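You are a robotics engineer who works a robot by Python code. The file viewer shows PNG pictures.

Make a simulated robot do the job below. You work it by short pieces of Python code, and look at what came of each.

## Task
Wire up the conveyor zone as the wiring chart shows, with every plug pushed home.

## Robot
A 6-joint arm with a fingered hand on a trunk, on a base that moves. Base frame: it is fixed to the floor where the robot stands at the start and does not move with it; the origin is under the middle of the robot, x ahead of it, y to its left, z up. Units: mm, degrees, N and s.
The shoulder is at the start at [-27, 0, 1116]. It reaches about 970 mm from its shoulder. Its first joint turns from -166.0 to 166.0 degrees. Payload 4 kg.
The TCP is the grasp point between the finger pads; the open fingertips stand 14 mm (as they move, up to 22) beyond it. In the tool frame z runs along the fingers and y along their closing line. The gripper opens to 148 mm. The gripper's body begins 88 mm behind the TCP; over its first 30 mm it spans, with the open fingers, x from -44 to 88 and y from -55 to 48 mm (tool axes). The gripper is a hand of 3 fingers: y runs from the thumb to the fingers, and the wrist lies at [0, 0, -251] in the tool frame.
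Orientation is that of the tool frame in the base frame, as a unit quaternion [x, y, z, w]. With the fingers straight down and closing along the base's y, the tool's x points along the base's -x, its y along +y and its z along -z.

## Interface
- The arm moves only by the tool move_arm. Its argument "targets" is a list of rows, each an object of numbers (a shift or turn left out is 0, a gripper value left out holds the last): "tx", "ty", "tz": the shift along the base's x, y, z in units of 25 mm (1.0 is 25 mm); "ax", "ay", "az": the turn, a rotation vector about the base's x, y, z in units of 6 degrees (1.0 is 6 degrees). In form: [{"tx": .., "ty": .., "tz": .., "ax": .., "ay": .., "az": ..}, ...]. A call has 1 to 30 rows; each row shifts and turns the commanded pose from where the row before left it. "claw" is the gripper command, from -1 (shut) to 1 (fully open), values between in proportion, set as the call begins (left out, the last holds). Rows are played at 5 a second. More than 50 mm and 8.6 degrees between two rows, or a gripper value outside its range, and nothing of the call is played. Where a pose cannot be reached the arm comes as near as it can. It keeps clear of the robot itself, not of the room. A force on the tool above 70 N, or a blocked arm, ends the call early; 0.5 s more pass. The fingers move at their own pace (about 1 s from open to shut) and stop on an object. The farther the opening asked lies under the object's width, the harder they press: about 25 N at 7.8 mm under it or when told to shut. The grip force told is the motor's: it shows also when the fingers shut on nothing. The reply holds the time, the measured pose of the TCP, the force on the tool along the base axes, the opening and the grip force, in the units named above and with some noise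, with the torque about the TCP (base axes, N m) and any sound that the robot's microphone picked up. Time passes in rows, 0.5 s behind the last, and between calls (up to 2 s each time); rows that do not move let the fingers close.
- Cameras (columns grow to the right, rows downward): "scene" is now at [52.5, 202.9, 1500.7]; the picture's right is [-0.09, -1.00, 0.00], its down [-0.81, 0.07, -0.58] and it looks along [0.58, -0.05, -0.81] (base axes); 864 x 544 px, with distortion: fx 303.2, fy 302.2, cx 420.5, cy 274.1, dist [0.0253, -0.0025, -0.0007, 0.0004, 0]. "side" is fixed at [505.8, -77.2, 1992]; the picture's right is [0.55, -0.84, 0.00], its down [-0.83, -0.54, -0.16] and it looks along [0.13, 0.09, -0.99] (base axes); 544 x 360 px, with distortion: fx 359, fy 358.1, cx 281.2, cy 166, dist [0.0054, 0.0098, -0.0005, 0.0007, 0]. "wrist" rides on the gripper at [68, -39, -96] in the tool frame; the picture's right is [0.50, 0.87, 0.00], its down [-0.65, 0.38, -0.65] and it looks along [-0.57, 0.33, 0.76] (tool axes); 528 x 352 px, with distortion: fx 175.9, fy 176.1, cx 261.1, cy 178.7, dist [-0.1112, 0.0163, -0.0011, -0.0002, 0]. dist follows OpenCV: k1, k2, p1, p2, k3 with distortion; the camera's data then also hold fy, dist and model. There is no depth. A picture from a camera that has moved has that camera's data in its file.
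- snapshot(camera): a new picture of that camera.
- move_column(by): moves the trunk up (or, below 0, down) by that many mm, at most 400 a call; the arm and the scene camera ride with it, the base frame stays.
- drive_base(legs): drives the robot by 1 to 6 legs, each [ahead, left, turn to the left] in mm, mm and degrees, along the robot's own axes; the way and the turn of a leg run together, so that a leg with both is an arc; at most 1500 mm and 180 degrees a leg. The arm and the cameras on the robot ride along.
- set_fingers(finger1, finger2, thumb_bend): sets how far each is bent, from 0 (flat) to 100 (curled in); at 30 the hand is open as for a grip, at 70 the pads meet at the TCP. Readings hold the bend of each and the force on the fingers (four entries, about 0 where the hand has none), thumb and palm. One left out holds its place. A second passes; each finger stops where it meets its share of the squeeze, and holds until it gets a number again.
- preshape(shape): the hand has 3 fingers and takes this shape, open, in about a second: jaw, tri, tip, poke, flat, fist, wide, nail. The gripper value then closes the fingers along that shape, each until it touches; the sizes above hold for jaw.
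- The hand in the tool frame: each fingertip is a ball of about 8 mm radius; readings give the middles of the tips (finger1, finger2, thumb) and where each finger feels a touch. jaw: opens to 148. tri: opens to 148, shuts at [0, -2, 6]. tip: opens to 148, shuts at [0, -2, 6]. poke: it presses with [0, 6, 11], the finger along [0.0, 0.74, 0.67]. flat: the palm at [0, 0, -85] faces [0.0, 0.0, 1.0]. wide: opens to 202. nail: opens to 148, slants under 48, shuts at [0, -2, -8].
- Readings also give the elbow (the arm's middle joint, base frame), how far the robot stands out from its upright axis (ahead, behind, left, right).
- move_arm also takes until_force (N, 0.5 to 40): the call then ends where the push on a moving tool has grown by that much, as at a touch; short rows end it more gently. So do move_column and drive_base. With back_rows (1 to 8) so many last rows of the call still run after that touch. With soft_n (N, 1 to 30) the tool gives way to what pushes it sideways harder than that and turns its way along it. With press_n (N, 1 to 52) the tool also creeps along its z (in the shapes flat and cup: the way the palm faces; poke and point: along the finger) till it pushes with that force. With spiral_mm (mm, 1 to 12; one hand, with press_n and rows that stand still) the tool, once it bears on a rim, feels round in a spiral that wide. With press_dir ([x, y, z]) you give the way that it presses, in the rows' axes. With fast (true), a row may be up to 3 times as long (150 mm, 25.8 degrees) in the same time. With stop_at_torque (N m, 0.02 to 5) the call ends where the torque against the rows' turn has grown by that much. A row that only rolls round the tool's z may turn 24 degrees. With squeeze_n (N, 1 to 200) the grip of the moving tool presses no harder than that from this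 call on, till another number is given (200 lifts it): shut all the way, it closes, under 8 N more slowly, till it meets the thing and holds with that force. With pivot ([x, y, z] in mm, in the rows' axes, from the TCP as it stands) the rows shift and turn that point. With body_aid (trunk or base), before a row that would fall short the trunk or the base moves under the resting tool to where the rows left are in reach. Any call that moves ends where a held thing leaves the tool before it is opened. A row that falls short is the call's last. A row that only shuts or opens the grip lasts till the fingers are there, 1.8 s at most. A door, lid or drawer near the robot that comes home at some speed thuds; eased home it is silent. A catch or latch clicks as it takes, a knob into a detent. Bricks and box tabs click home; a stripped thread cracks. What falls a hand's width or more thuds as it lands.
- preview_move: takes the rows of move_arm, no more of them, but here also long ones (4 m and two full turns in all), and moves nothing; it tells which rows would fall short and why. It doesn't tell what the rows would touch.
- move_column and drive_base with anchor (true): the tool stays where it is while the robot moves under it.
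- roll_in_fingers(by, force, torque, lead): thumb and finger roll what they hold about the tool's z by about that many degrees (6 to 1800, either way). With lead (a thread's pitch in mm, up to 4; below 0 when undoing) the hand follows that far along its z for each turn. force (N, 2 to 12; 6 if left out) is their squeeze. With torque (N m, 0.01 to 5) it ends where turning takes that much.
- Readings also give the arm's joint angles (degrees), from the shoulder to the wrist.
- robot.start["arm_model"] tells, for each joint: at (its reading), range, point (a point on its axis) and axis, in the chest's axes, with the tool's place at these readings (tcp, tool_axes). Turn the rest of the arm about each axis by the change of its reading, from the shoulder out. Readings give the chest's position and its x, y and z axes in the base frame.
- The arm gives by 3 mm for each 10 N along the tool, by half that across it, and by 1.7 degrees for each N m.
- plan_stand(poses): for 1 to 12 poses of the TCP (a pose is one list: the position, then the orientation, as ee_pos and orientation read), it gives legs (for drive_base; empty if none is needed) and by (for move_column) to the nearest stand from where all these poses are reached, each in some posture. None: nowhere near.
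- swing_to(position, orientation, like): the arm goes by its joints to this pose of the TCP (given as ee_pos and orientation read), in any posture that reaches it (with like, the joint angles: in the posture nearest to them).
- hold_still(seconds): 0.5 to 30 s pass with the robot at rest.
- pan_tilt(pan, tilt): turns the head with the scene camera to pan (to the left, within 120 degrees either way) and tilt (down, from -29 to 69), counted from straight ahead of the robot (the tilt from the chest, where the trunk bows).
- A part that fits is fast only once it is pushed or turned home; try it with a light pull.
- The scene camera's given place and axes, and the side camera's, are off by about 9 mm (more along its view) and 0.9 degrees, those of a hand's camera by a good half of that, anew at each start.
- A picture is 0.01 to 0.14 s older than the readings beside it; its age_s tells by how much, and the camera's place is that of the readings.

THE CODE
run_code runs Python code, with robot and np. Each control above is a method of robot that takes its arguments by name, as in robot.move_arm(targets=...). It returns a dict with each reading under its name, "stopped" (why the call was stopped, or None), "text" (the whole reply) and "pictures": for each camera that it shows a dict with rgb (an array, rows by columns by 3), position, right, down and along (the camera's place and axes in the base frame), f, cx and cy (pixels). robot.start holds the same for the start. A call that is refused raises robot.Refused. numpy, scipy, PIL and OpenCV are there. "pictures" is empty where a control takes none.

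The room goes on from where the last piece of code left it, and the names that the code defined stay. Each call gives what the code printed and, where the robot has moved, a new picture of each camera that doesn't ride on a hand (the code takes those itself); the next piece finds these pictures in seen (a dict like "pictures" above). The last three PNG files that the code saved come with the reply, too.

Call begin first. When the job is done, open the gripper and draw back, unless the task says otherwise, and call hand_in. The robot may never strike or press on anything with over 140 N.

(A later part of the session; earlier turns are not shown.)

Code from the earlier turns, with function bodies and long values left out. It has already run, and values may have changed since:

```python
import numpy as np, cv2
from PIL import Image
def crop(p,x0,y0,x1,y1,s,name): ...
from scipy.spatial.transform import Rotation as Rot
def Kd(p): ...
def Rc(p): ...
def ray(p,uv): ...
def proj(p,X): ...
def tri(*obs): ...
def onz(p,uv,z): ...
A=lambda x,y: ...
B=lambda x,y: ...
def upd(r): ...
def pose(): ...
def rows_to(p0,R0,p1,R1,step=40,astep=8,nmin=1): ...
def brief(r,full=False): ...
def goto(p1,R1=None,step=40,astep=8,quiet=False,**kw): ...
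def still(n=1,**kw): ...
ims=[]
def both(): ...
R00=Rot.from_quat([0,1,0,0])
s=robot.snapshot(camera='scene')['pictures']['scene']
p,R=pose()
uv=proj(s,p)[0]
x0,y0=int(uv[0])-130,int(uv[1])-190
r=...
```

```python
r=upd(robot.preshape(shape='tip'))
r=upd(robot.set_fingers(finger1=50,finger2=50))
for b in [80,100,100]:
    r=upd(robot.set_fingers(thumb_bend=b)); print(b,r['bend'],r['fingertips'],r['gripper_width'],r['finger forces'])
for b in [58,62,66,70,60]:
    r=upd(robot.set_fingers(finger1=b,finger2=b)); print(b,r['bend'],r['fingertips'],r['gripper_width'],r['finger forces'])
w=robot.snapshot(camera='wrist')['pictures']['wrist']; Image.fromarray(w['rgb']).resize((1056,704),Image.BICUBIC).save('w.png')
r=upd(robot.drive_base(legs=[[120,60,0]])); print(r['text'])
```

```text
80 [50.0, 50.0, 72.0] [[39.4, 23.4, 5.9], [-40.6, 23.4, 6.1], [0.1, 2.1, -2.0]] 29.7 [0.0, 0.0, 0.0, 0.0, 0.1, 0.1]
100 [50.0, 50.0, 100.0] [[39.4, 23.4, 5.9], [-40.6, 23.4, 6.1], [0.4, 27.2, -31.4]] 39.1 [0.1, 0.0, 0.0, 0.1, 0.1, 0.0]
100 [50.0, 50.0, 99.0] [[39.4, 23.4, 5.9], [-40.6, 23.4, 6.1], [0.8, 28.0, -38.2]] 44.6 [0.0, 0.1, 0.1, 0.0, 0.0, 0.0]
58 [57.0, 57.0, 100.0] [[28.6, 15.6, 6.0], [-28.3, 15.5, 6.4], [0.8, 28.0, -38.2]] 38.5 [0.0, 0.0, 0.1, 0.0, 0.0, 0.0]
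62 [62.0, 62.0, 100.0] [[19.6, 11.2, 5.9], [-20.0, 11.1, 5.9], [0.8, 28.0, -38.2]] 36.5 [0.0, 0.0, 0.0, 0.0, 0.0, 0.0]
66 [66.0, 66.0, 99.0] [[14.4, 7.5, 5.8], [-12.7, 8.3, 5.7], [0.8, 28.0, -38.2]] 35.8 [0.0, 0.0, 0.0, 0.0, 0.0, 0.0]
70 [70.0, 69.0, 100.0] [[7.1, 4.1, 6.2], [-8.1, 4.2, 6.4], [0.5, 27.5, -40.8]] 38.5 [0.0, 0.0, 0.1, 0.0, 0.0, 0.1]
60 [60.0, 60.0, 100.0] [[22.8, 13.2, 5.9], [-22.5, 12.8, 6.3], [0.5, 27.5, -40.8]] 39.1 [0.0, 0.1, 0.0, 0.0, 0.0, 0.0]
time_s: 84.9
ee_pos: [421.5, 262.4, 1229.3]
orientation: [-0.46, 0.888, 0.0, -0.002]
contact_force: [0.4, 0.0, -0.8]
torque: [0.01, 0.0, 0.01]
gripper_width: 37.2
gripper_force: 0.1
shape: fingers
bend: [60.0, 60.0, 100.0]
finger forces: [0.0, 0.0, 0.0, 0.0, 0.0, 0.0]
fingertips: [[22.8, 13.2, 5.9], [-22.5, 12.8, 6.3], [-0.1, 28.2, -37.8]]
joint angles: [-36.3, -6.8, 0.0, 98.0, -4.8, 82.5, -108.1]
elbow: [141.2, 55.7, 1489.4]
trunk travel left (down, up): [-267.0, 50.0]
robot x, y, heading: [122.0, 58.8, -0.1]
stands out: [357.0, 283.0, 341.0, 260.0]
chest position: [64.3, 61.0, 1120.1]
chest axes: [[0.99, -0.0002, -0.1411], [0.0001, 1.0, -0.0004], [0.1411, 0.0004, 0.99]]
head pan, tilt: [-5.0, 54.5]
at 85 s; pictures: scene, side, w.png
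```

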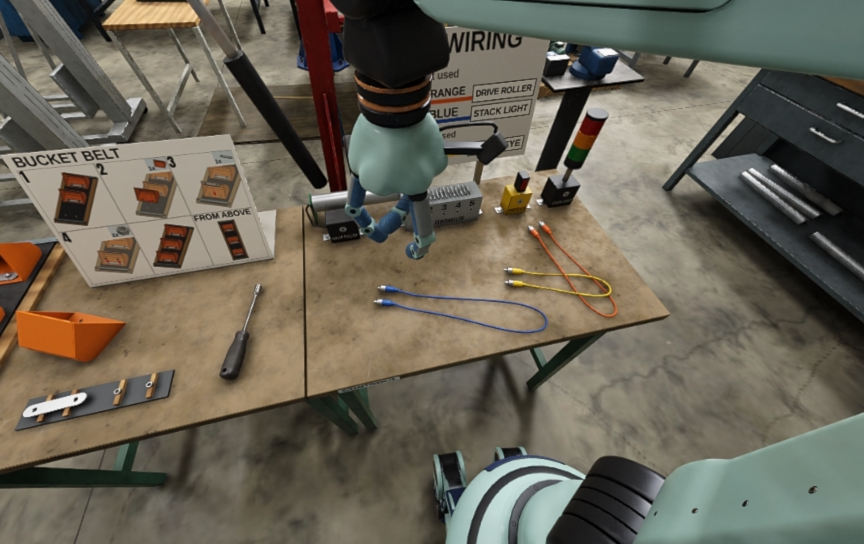

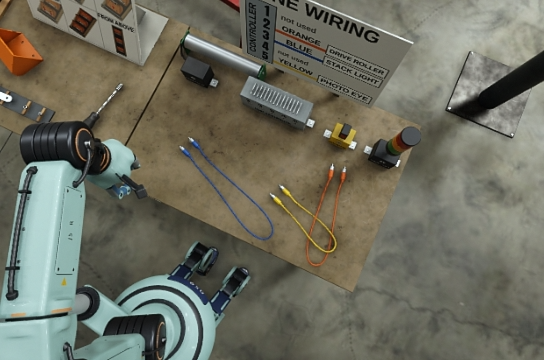

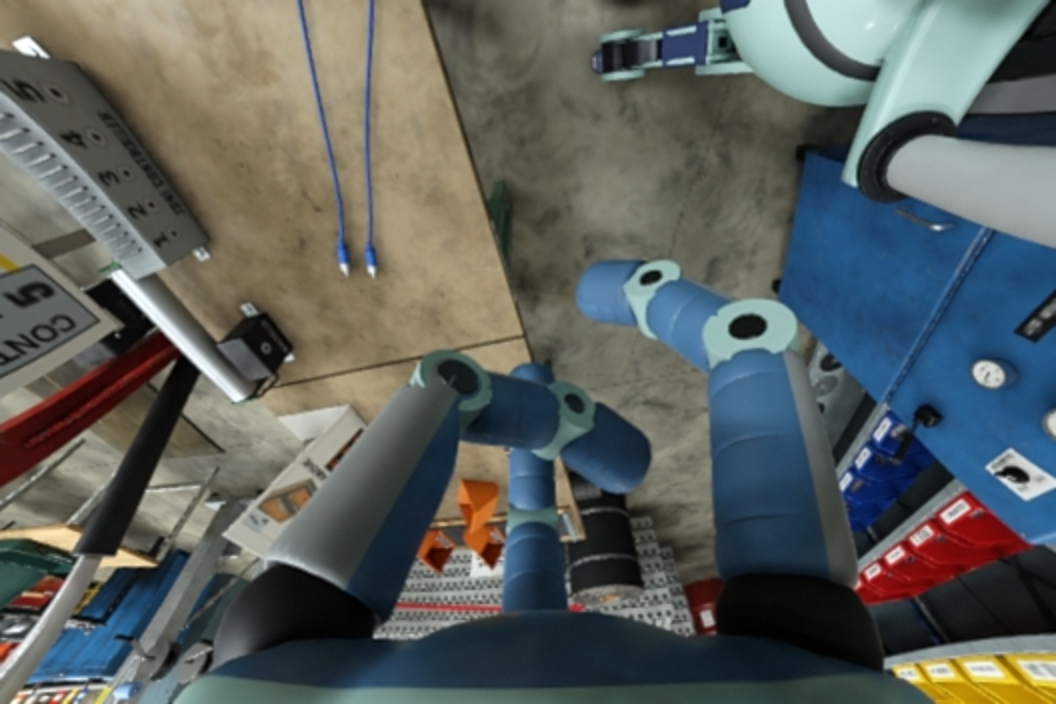

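```python
E2=np.array([-np.sqrt(3)/2,.5,0]); ET=np.array([0,-1.,0]); E1=np.array([np.sqrt(3)/2,.5,0])
def RG(psi,th,e=E2,roll=0):
    # e: tool radial that points forward; th: lean back
    c,s=np.cos(np.radians(th)),np.sin(np.radians(th))
    zt=np.array([s,0,-c]); et=np.array([c,0,s]); lt=np.cross(zt,et)
    W=np.array([et,lt,zt]).T; T=np.array([e,np.cross([0,0,1.],e),[0,0,1.]]).T
    return Rot.from_euler('z',psi,degrees=True)*Rot.from_euler('x',roll,degrees=True)*Rot.from_matrix(W@T.T)
VIEWS=[]
def wsnap(name=None,s=2):
    r=upd(robot.hold_still(seconds=0.5))
    q=robot.snapshot(camera='wrist'); w=q['pictures']['wrist']
    w=dict(w); w['ee']=np.array(r['ee_pos']); w['q']=np.array(r['orientation']); w['tips']=np.array(r['fingertips']); w['id']=len(VIEWS)
    VIEWS.append(w)
    if name: Image.fromarray(w['rgb']).resize((528*s,352*s),Image.BICUBIC).save(name)
    return w
r=upd(robot.preshape(shape='tip')); r=still(3,claw=-0.2)
goto([560,140,1100],RG(10,25))
goto([690,125,990],RG(10,25))
q=robot.snapshot(camera='wrist'); print(q.keys())
w=wsnap('w.png'); print({k:v for k,v in w.items() if k!='rgb'})
```

```text
t 91.0 pos [560.6, 138.3, 1100.7] q [0.17, 0.961, 0.076, 0.204] F [-0.7, 0.0, -0.9] T [-0.03, -0.02, 0.04] w 58.2 gf 0.0 stop None
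t 92.4 pos [688.7, 126.2, 988.2] q [0.167, 0.963, 0.07, 0.201] F [-0.1, -1.2, 0.6] T [-0.02, -0.04, 0.0] w 58.2 gf 0.0 stop None
dict_keys(['stopped', 'text', 'taken', 'pictures'])
{'position': array([ 580. ,  106.7, 1045.3]), 'right': array([-0.2,  1. , -0. ]), 'down': array([0.4, 0.1, 0.9]), 'along': array([ 0.9,  0.2, -0.4]), 'f': 175.9, 'cx': 261.1, 'cy': 178.7, 'fy': 176.1, 'dist': array([-0.1,  0. , -0. , -0. ,  0. ]), 'model': 'radial', 'age_s': 0.05, 'ee': array([688.3, 126.3, 988.6]), 'q': array([0.2, 1. , 0.1, 0.2]), 'tips': array([[ 33. ,  18.7,   5.8],
       [-32.4,  18.4,   6.4],
       [  0.5, -37.6,   6.5]]), 'id': 0}
at 93 s; pictures: scene, side, w.png
```

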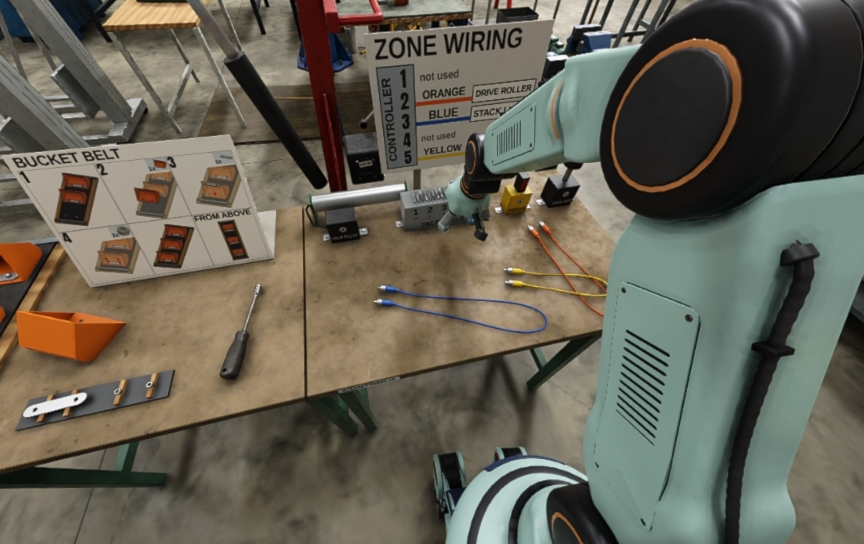

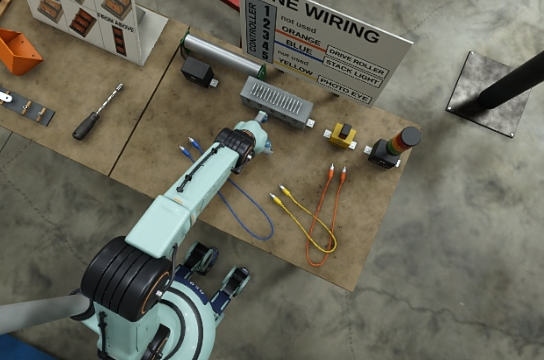

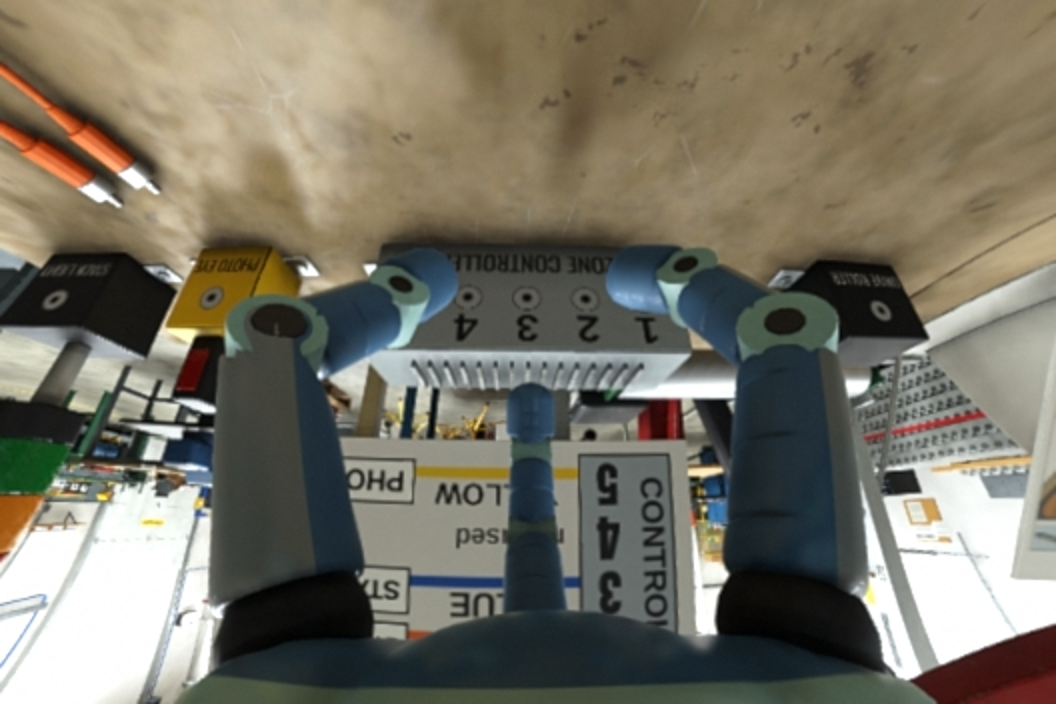

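```python
r=still(3,claw=0.3)
plan=[([670,125,1000],10,10),([660,40,1000],25,20),([660,220,1000],-15,25),([640,370,1000],10,25),([640,300,1010],40,15),([600,250,1000],80,15),([620,150,1040],45,5),([600,-20,1000],80,15),([680,-90,1010],20,10),([710,-200,1020],5,25),([700,-120,1010],-20,25),([690,-60,1000],10,30)]
for p,psi,th in plan:
    r=goto(p,RG(psi,th)); w=wsnap()
    if r['stopped']: break
def mont(ids,name,cols=2,s=1):
    ims=[cv2.resize(VIEWS[i]['rgb'][::-1,::-1],None,fx=s,fy=s,interpolation=cv2.INTER_CUBIC) for i in ids]
    while len(ims)%cols: ims.append(ims[0]*0)
    Image.fromarray(np.vstack([np.hstack(ims[i:i+cols]) for i in range(0,len(ims),cols)])).save(name)
mont(range(1,7),'a.png');mont(range(7,13),'b.png')
```

```text
t 94.9 pos [672.9, 125.1, 1001.6] q [0.174, 0.981, 0.031, 0.082] F [0.4, 0.5, 0.7] T [-0.03, 0.02, 0.01] w 95.6 gf 0.1 stop None
t 96.5 pos [659.5, 39.1, 1000.7] q [0.044, 0.984, 0.08, 0.154] F [0.6, -0.1, -0.9] T [0.03, -0.01, 0.0] w 95.6 gf 0.0 stop None
t 98.7 pos [659.9, 220.8, 999.1] q [0.371, 0.903, 0.027, 0.215] F [0.5, -0.8, -0.8] T [0.0, -0.01, -0.01] w 95.6 gf 0.0 stop None
t 100.5 pos [638.6, 369.8, 1000.7] q [0.171, 0.961, 0.075, 0.204] F [0.1, -0.5, -0.4] T [0.0, 0.03, -0.03] w 95.6 gf 0.0 stop None
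t 102.4 pos [640.8, 299.8, 1011.0] q [-0.087, 0.987, 0.076, 0.107] F [-0.7, 0.3, 0.4] T [0.01, 0.01, 0.0] w 95.6 gf 0.1 stop None
t 104.2 pos [601.0, 251.6, 997.8] q [-0.419, 0.899, 0.104, 0.079] F [-0.5, 0.0, 0.5] T [0.0, -0.01, -0.06] w 95.6 gf 0.0 stop None
t 106.2 pos [618.6, 148.7, 1041.1] q [-0.128, 0.991, 0.028, 0.034] F [0.4, 0.0, 0.9] T [-0.01, -0.01, -0.02] w 95.6 gf 0.1 stop None
t 108.1 pos [600.9, -18.4, 1000.7] q [-0.421, 0.897, 0.109, 0.074] F [0.6, 0.5, -0.1] T [0.0, -0.04, -0.01] w 95.6 gf 0.1 stop None
t 110.7 pos [681.2, -92.5, 1008.6] q [0.086, 0.993, 0.035, 0.076] F [-0.5, -0.7, -0.8] T [-0.03, 0.01, 0.0] w 95.6 gf 0.0 stop None
t 112.3 pos [707.8, -200.7, 1019.2] q [0.213, 0.953, 0.068, 0.204] F [-0.5, 0.1, 0.5] T [0.0, 0.01, -0.02] w 95.6 gf 0.0 stop None
t 114.1 pos [700.6, -118.9, 1011.5] q [0.412, 0.884, 0.019, 0.219] F [1.1, -0.5, -0.1] T [0.01, -0.01, 0.0] w 95.6 gf 0.0 stop None
t 116.0 pos [691.0, -61.1, 998.7] q [0.165, 0.952, 0.087, 0.242] F [-0.3, -0.9, 0.5] T [-0.02, 0.01, -0.02] w 95.6 gf 0.1 stop None
at 117 s; pictures: scene, side, a.png, b.png
```

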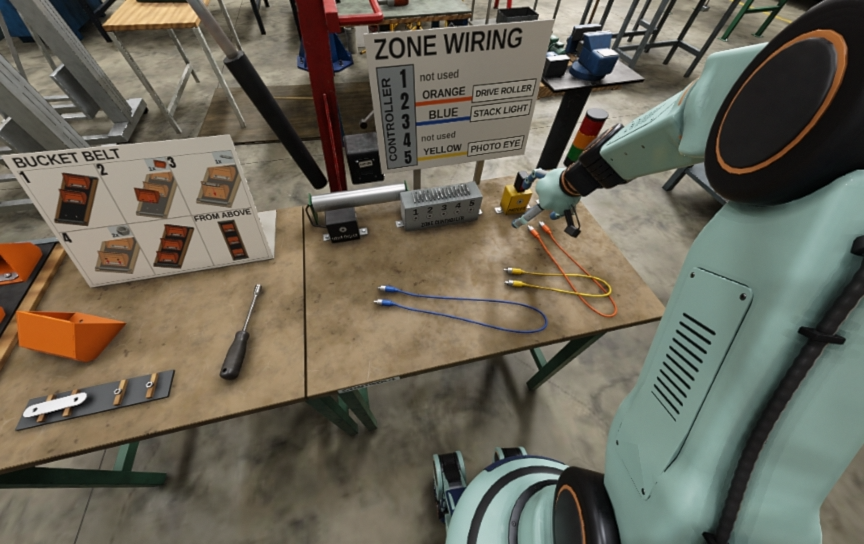

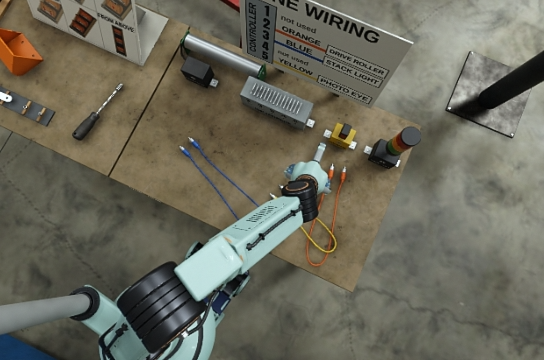

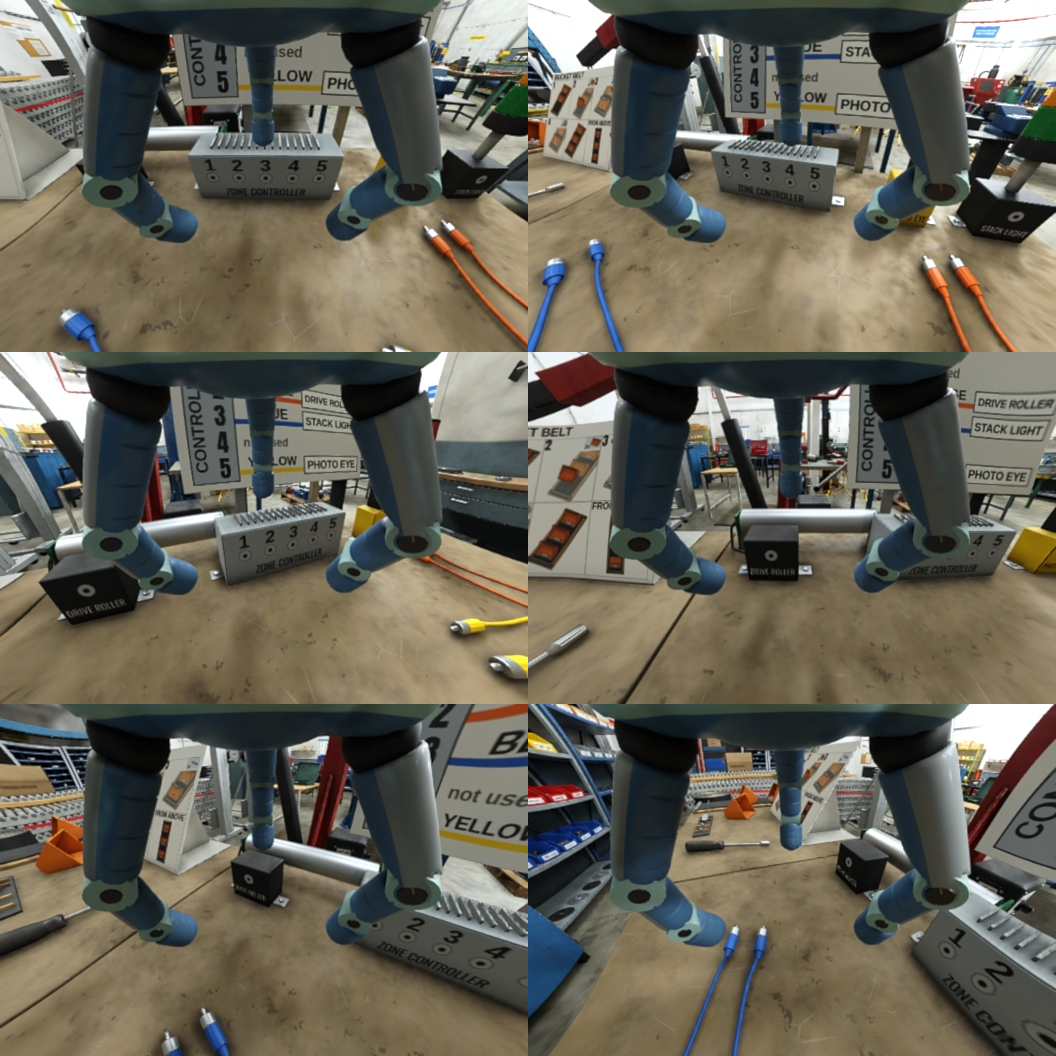

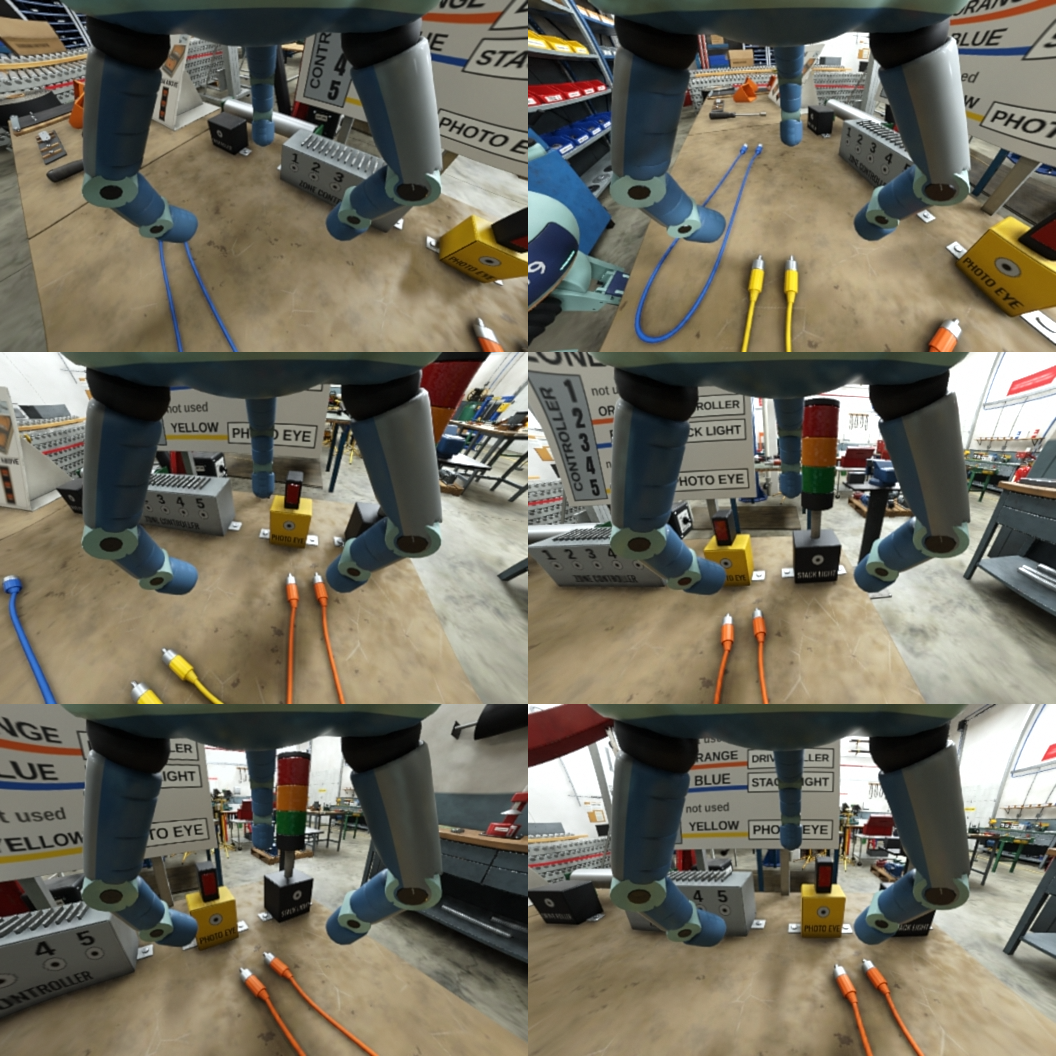

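```python
raw={1:dict(s1=(211,178),s2=(238,178),s3=(266,178),s4=(293,179),s5=(321,179)),
2:dict(s1=(726,172),s2=(746,175),s3=(767,178),s4=(790,182),s5=(815,186),stack=(1015,216)),
3:dict(roller=(86,590),s1=(245,555),s2=(270,550),s3=(293,545),s4=(314,540)),
4:dict(roller=(770,557),s4=(974,552),s5=(994,552)),
5:dict(roller=(252,880),s2=(409,937),s3=(441,949),s4=(481,963)),
6:dict(roller=(851,865),s1=(947,949),s2=(982,985)),
7:dict(roller=(221,136),s1=(295,172),s2=(314,180)),8:dict(eye=(1008,268)),
9:dict(eye=(289,526),s5=(199,516),s4=(180,514)),10:dict(stack=(818,560)),
11:dict(eye=(216,921),stack=(279,901),s4=(52,964),s5=(95,953)),12:dict(eye=(823,912),s5=(722,910),roller=(547,903))}
from scipy import ndimage as ndi
def refine(w,uv,rad=3):
    g=w['rgb'].astype(float).mean(2)
    x,y=int(round(uv[0])),int(round(uv[1]))
    pa=g[y-10:y+11,x-10:x+11]
    up=cv2.resize(pa,None,fx=10,fy=10,interpolation=cv2.INTER_CUBIC)
    d=ndi.gaussian_filter(up,8)-ndi.gaussian_filter(up,16)
    yy,xx=np.mgrid[:210,:210]; m=(xx-104.5)**2+(yy-104.5)**2<(rad*10)**2
    d[~m]=1e9; j,i=np.unravel_index(d.argmin(),d.shape)
    return np.array([x-10+(i+.5)/10-.5,y-10+(j+.5)/10-.5])
OBS=[]
for v,d in raw.items():
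    for k,(x,y) in d.items():
        OBS.append([v,k,refine(VIEWS[v],(527-x%528,351-y%352),2.5)])
for k,(x,y) in dict(s4=(468,296),s3=(526,297),s2=(585,298),eye=(211,297),stack=(55,299),roller=(881,310)).items():
    OBS.append([0,k,refine(VIEWS[0],(x/2,y/2),2.5)])
def showobs(obs,name,n=10,h=9,s=6):
    t=[]
    for v,k,uv in obs:
        M=np.array([[s,0,(h+.5)*s-s*uv[0]],[0,s,(h+.5)*s-s*uv[1]]]);L=(2*h+1)*s
        im=cv2.warpAffine(VIEWS[v]['rgb'],M,(L,L),flags=cv2.INTER_CUBIC)
        cv2.circle(im,(L//2,L//2),1,(255,0,0),-1);cv2.putText(im,f'{v}{k}',(0,10),0,.4,(0,255,0));t.append(im)
    while len(t)%n:t.append(t[0]*0)
    Image.fromarray(np.vstack([np.hstack(t[i:i+n]) for i in range(0,len(t),n)])).save(name)
showobs(OBS,'a.png')
np.set_printoptions(precision=3,suppress=True)
for w in VIEWS:
    R=Rot.from_quat(w['q']); print(R.inv().apply(w['position']-w['ee']),np.degrees((R.inv()*Rot.from_matrix(Rc(w))).as_rotvec()))
```

```text
[ 65.652 -38.403 -97.688] [-36.842 -21.295  57.467]
[ 67.551 -39.37  -95.622] [-36.975 -21.368  57.416]
[ 66.347 -38.999 -96.302] [-37.012 -21.186  57.193]
[ 67.226 -39.158 -96.017] [-37.184 -21.476  57.415]
[ 67.162 -38.369 -95.296] [-36.977 -21.404  57.352]
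[ 66.934 -38.264 -94.428] [-37.098 -21.206  57.301]
[ 68.469 -38.447 -96.763] [-36.928 -21.308  57.331]
[ 66.653 -38.868 -96.154] [-36.914 -21.355  57.222]
[ 67.83  -39.337 -95.944] [-36.863 -21.37   57.303]
[ 68.442 -38.6   -96.318] [-37.043 -21.319  57.176]
[ 65.603 -38.898 -96.939] [-36.942 -21.413  57.291]
[ 67.111 -37.95  -95.729] [-36.897 -21.338  57.295]
[ 66.395 -38.595 -97.707] [-37.061 -21.21   57.351]
at 117 s; pictures: a.png
```

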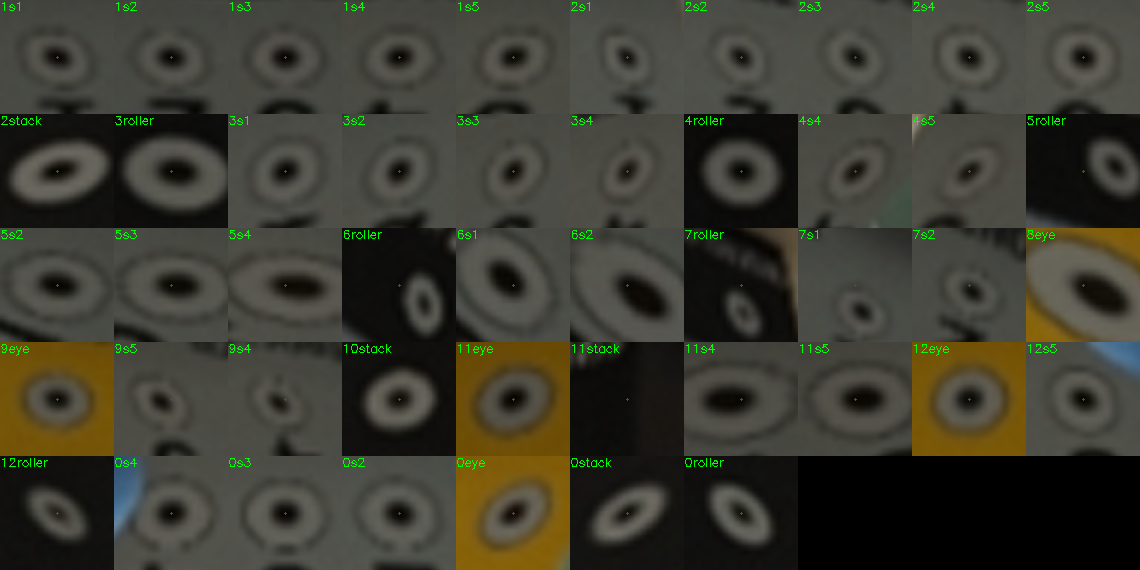

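```python
def refine2(w,uv,rad=3):
    g=w['rgb'].astype(float).mean(2)
    x,y=int(round(uv[0])),int(round(uv[1]))
    up=cv2.resize(g[y-12:y+13,x-12:x+13],None,fx=8,fy=8,interpolation=cv2.INTER_CUBIC)
    yy,xx=np.mgrid[:200,:200]; cx,cy=(uv[0]-x+12.5)*8-.5,(uv[1]-y+12.5)*8-.5
    m=(xx-cx)**2+(yy-cy)**2<(rad*8)**2
    d=np.where(m,up,1e9); j,i=np.unravel_index(d.argmin(),d.shape)
    hi=np.percentile(up[(xx-i)**2+(yy-j)**2<(4*8)**2],85); th=(up[j,i]+hi)/2
    lab,_=ndi.label(up<th); b=lab==lab[j,i]
    if b.sum()>64*70: return None
    wt=(th-up)*b+0.3*(th-up[j,i])*b
    return np.array([x-12+((wt*xx).sum()/wt.sum()+.5)/8-.5,y-12+((wt*yy).sum()/wt.sum()+.5)/8-.5])
fix={(5,'roller'):(5.3,-.8),(6,'roller'):(4,3),(7,'roller'):(5,4.5),(7,'s1'):(1,4.3),(6,'s2'):(2.5,2),(8,'eye'):(3,1.5),(7,'s2'):(.5,1),(11,'s4'):(-2,0)}
O2=[]
for v,k,uv in OBS:
    if (v,k)==(11,'stack'): continue
    u=refine2(VIEWS[v],uv+np.array(fix.get((v,k),(0,0))),1.5)
    if u is not None: O2.append([v,k,u])
OBS=O2; showobs(OBS,'a.png')
for i in range(5):
    w=wsnap(); print(w['position'],w['ee'],np.degrees(Rot.from_matrix(Rc(w)).as_rotvec()))
from scipy.optimize import least_squares
def corr(w,he):
    R=Rc(w); R2=R@Rot.from_rotvec(np.radians(he[3:6])).as_matrix()
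    q=dict(w); q['position']=np.array(w['position'])+R@he[:3]; q['right'],q['down'],q['along']=R2.T; return q
names=sorted({k for _,k,_ in OBS})
X0={k:tri(*[(VIEWS[v],uv) for v,kk,uv in OBS if kk==k])[0] for k in names}
def res(x):
    he=x[:6];o=[]
    for v,k,uv in OBS:
        i=names.index(k);o.append(proj(corr(VIEWS[v],he),x[6+3*i:9+3*i])[0]-uv)
    return np.concatenate(o+[he[:3]/20,he[3:]/2])
sol=least_squares(res,np.concatenate([np.zeros(6)]+[X0[k] for k in names]),loss='soft_l1',f_scale=.5)
HE=sol.x[:6];print(HE,np.sqrt(np.mean(sol.fun**2)));SOCK={k:sol.x[6+3*i:9+3*i] for i,k in enumerate(names)};print(SOCK)
print(np.sqrt(np.diag(np.linalg.inv(sol.jac.T@sol.jac)))*.4)
```

```text
[ 577.7  -81.3 1045.7] [691.1 -61.2 999. ] [76.86  92.003 64.995]
[ 577.7  -81.3 1045.7] [691.1 -61.2 999. ] [76.861 92.    64.994]
[ 577.7  -81.3 1045.7] [691.1 -61.2 999. ] [76.86  92.003 64.995]
[ 577.7  -81.3 1045.7] [691.1 -61.2 999. ] [76.86  92.003 64.995]
[ 577.7  -81.3 1045.7] [691.1 -61.2 999. ] [76.857 92.004 64.994]
[-1.231  4.061  2.038  0.5   -0.505  0.208] 0.27633237038556346
{'eye': array([811.247, -86.665, 911.549]), 'roller': array([739.424, 418.727, 909.408]), 's1': array([767.844, 220.068, 909.953]), 's2': array([774.125, 180.613, 909.687]), 's3': array([780.056, 141.233, 909.646]), 's4': array([784.78 , 101.72 , 910.558]), 's5': array([790.   ,  61.726, 911.029]), 'stack': array([ 832.611, -230.649,  911.622])}
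[0.529 1.6   0.746 0.126 0.091 0.045 0.744 0.503 1.667 0.819 0.678 1.681
 0.845 0.571 1.663 0.735 0.515 1.63  0.765 0.546 1.632 0.45  0.55  1.586
 0.495 0.59  1.62  1.121 0.942 1.779]
at 119 s; pictures: scene, side, a.png
```

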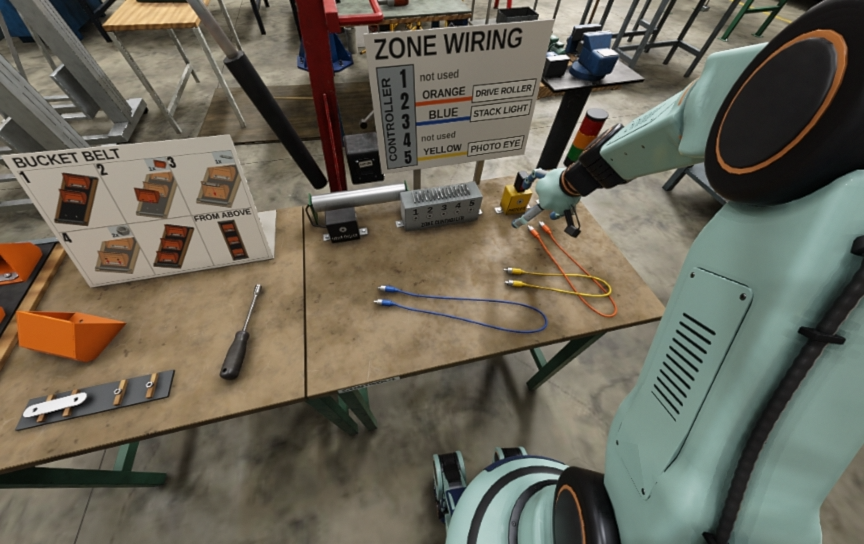

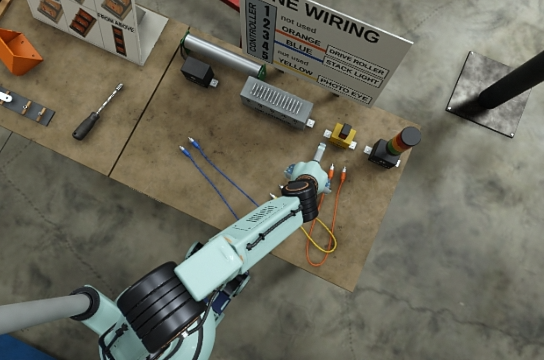

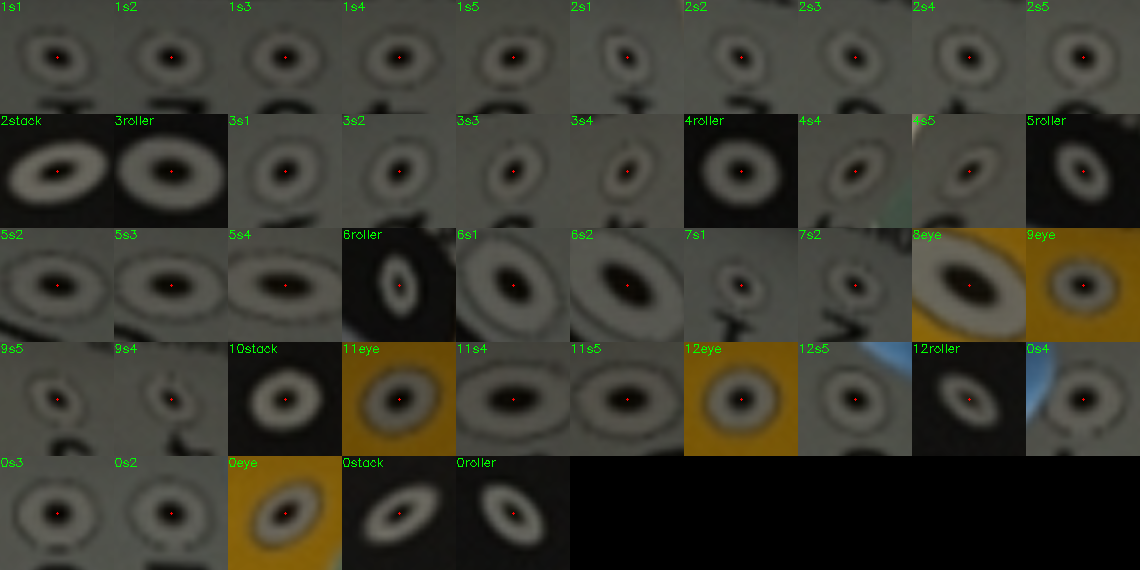

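```python
Ts=[(Rot.from_quat(w['q']).inv().apply(w['position']-w['ee']),Rot.from_quat(w['q']).inv()*Rot.from_matrix(Rc(w))) for w in VIEWS[:13]]
CT=np.mean([t for t,_ in Ts],0); CR=Rot.concatenate([r for _,r in Ts]).mean(); print(CT)
def tcp_of(w):
    R=Rot.from_matrix(Rc(w))*CR.inv(); return np.array(w['position'])-R.apply(CT),R
def fine():
    w=robot.snapshot(camera='wrist')['pictures']['wrist']; return tcp_of(w)
r=still(3,claw=-0.8)
goto([660,80,960],RG(10,0))
goto([660,80,900],RG(10,0))
r=goto([660,80,860],step=3,until_force=2); brief(r,True)
r=upd(robot.hold_still(seconds=1)); brief(r,True); p,R=fine(); print(p,p+R.apply(np.array(r['fingertips'])))
goto([660,80,930])
```

```text
[ 67.029 -38.712 -96.224]
t 122.5 pos [660.5, 79.6, 961.0] q [0.173, 0.985, 0.0, -0.001] F [0.5, -0.3, -0.1] T [0.01, 0.0, 0.0] w 14.3 gf 0.1 stop None
t 123.3 pos [658.8, 80.8, 898.9] q [0.172, 0.985, 0.001, -0.002] F [-1.2, -0.1, -0.4] T [0.01, 0.01, 0.01] w 14.3 gf 0.1 stop None
t 125.8 pos [659.4, 80.3, 875.6] q [0.172, 0.985, 0.001, -0.002] F [-0.2, -0.2, 0.9] T [-0.03, 0.03, -0.03] w 14.4 gf 0.1 stop stopped in row 10: the force on the tool changed by as much as was asked; the commanded pose now lies on the row's line, as far along as the tool got
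t 125.8 pos [659.4, 80.3, 875.6] q [0.172, 0.985, 0.001, -0.002] F [-0.2, -0.2, 0.9] T [-0.03, 0.03, -0.03] w 14.4 gf 0.1 stop stopped in row 10: the force on the tool changed by as much as was asked; the commanded pose now lies on the row's line, as far along as the tool got
   bend [66.0, 66.0, 66.0] ff [0.4, 0.1, 0.0, 0.0, 0.1, 0.0] tips [[11.8, 7.4, 5.4], [-13.4, 7.6, 5.9], [0.3, -15.2, 5.9]] J [-2.0, 38.3, 0.0, 89.3, -0.2, 44.3, -68.1]
t 126.8 pos [659.5, 80.3, 875.7] q [0.172, 0.985, 0.001, -0.002] F [-0.1, -0.8, 0.2] T [-0.02, -0.01, 0.0] w 14.4 gf 0.1 stop None
   bend [66.0, 66.0, 66.0] ff [0.2, 0.0, 0.1, 0.1, 0.0, 0.1] tips [[11.8, 7.4, 5.4], [-13.4, 7.6, 5.9], [0.3, -15.2, 5.9]] J [-2.0, 38.3, 0.0, 89.3, -0.2, 44.3, -68.1]
[660.443  79.542 875.381] [[651.877  90.517 869.966]
 [675.639  82.122 869.502]
 [654.993  65.351 869.478]]
t 127.6 pos [659.9, 80.1, 930.2] q [0.172, 0.985, 0.001, -0.001] F [0.2, -0.5, 0.3] T [0.0, -0.05, -0.01] w 14.4 gf 0.1 stop None
at 128 s; pictures: scene, side
```

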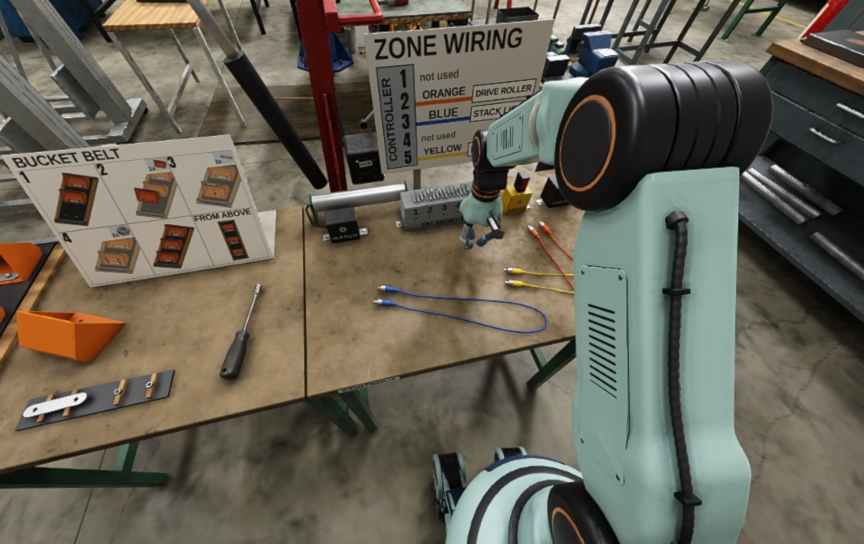

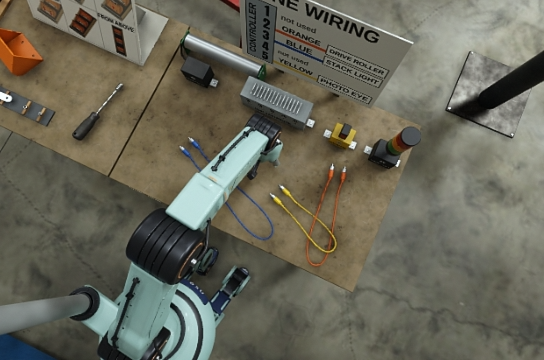

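```python
ZT=861.3
r=still(2,claw=-0.2)
ids=[]
for p,psi,th in [([640,-20,925],-5,25),([610,20,920],40,20),([590,30,915],80,20)]:
    r=goto(p,RG(psi,th)); w=wsnap(); ids.append(w['id'])
def ortho(w,c,z,half=50,s=8,psi=0):
    # top view of the plane z around c; picture up = azimuth psi
    w=corr(w,HE); n=int(2*half*s); g=(np.arange(n)+.5)/s-half
    f=np.array([np.cos(np.radians(psi)),np.sin(np.radians(psi))]); l=np.array([-f[1],f[0]])
    XY=np.array(c[:2])+(-g[:,None,None])*f+(-g[None,:,None])*l
    X=np.dstack([XY,np.full((n,n),z)]).reshape(-1,3)
    uv=pj(w,X).reshape(n,n,2).astype(np.float32)
    return cv2.remap(w['rgb'],uv[...,0],uv[...,1],cv2.INTER_CUBIC)
def pj(w,X):
    K,d=Kd(w); Xc=(np.atleast_2d(X)-w['position'])@Rc(w); x=Xc[:,0]/Xc[:,2];y=Xc[:,1]/Xc[:,2];r2=x*x+y*y
    k=1+d[0]*r2+d[1]*r2**2+d[4]*r2**3
    xd=x*k+2*d[2]*x*y+d[3]*(r2+2*x*x); yd=y*k+d[2]*(r2+2*y*y)+2*d[3]*x*y
    return np.c_[K[0,0]*xd+K[0,2],K[1,1]*yd+K[1,2]]
def grid(im,half,s,step=10):
    im=im.copy();n=im.shape[0]
    for k in range(-int(half//step)*step,int(half)+1,step):
        a=int((half-k)*s)
        for j in range(-int(half//step)*step,int(half)+1,step):
            cv2.circle(im,(a,int((half-j)*s)),1,(255,0,255) if k and j else (0,255,0),-1)
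        cv2.putText(im,str(k),(a-8,10),0,.35,(255,255,255));cv2.putText(im,str(k),(0,a+4),0,.35,(255,255,255))
    return im
Image.fromarray(np.hstack([grid(ortho(VIEWS[i],[580,-20],ZT+7,50,5,80),50,5) for i in ids])).save('a.png')
mont(ids[:2],'b.png',1,2)
```

```text
t 130.0 pos [638.8, -19.8, 925.7] q [0.296, 0.93, 0.049, 0.214] F [0.6, 0.8, 0.3] T [-0.01, 0.01, -0.01] w 58.6 gf 0.0 stop None
t 132.0 pos [611.4, 19.9, 919.0] q [-0.088, 0.981, 0.097, 0.143] F [0.2, -0.7, 0.9] T [0.03, -0.01, 0.01] w 58.6 gf 0.1 stop None
t 134.2 pos [592.8, 30.9, 916.5] q [-0.385, 0.908, 0.136, 0.092] F [0.0, 0.2, 0.3] T [0.01, 0.03, -0.02] w 58.6 gf 0.1 stop None
at 135 s; pictures: scene, side, a.png, b.png
```

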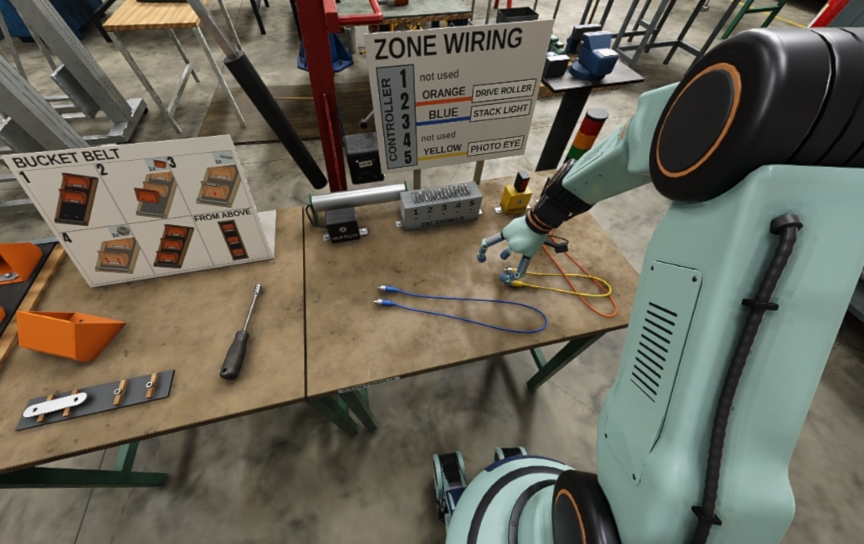

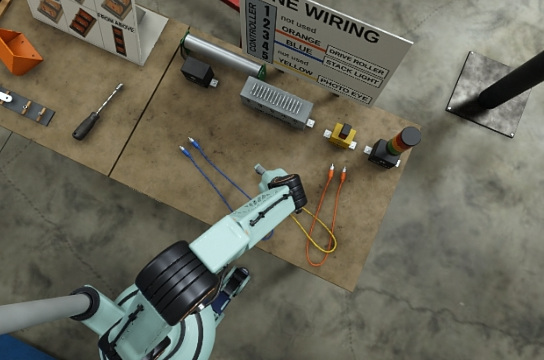

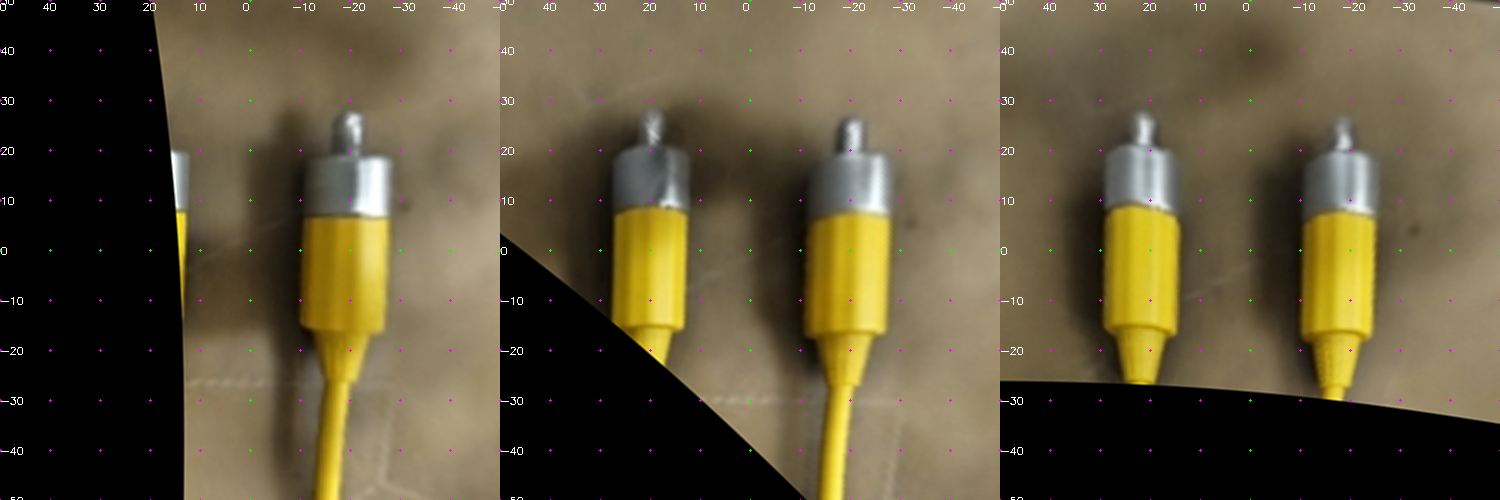

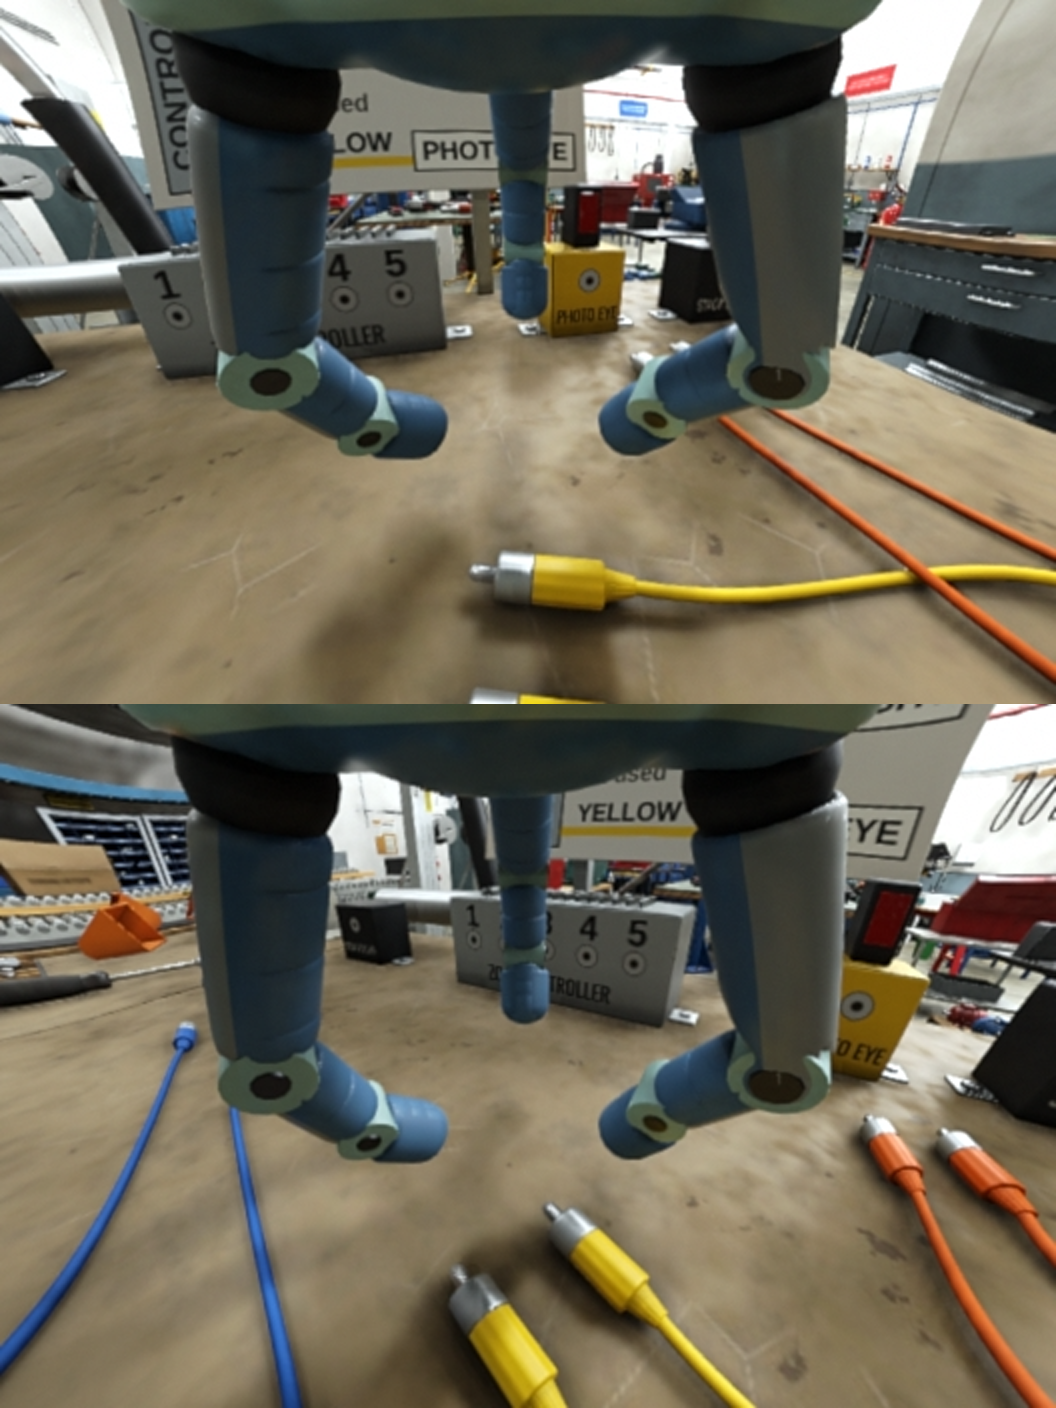

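```python
goto([590,0,970],RG(60,10))
ids=[]
for p,psi,th in [([590,-170,930],10,5),([560,-140,930],60,5)]:
    r=goto(p,RG(psi,th)); w=wsnap(); ids.append(w['id'])
Image.fromarray(np.hstack([grid(ortho(VIEWS[i],[550,-180],ZT+4,120,3,0),120,3,20) for i in ids])).save('a.png')
mont(ids,'b.png',1,2)
```

```text
t 135.7 pos [591.1, -0.5, 970.3] q [-0.259, 0.962, 0.06, 0.062] F [0.2, 0.4, -0.3] T [-0.01, 0.02, -0.02] w 58.6 gf 0.1 stop None
t 137.6 pos [588.6, -169.7, 930.2] q [0.171, 0.984, 0.017, 0.04] F [0.3, 0.2, -0.1] T [-0.02, 0.02, 0.03] w 58.6 gf 0.0 stop None
t 139.9 pos [560.8, -141.9, 930.5] q [-0.26, 0.965, 0.029, 0.033] F [0.3, -0.5, -0.2] T [0.04, -0.01, 0.0] w 58.6 gf 0.0 stop None
at 140 s; pictures: scene, side, a.png, b.png
```

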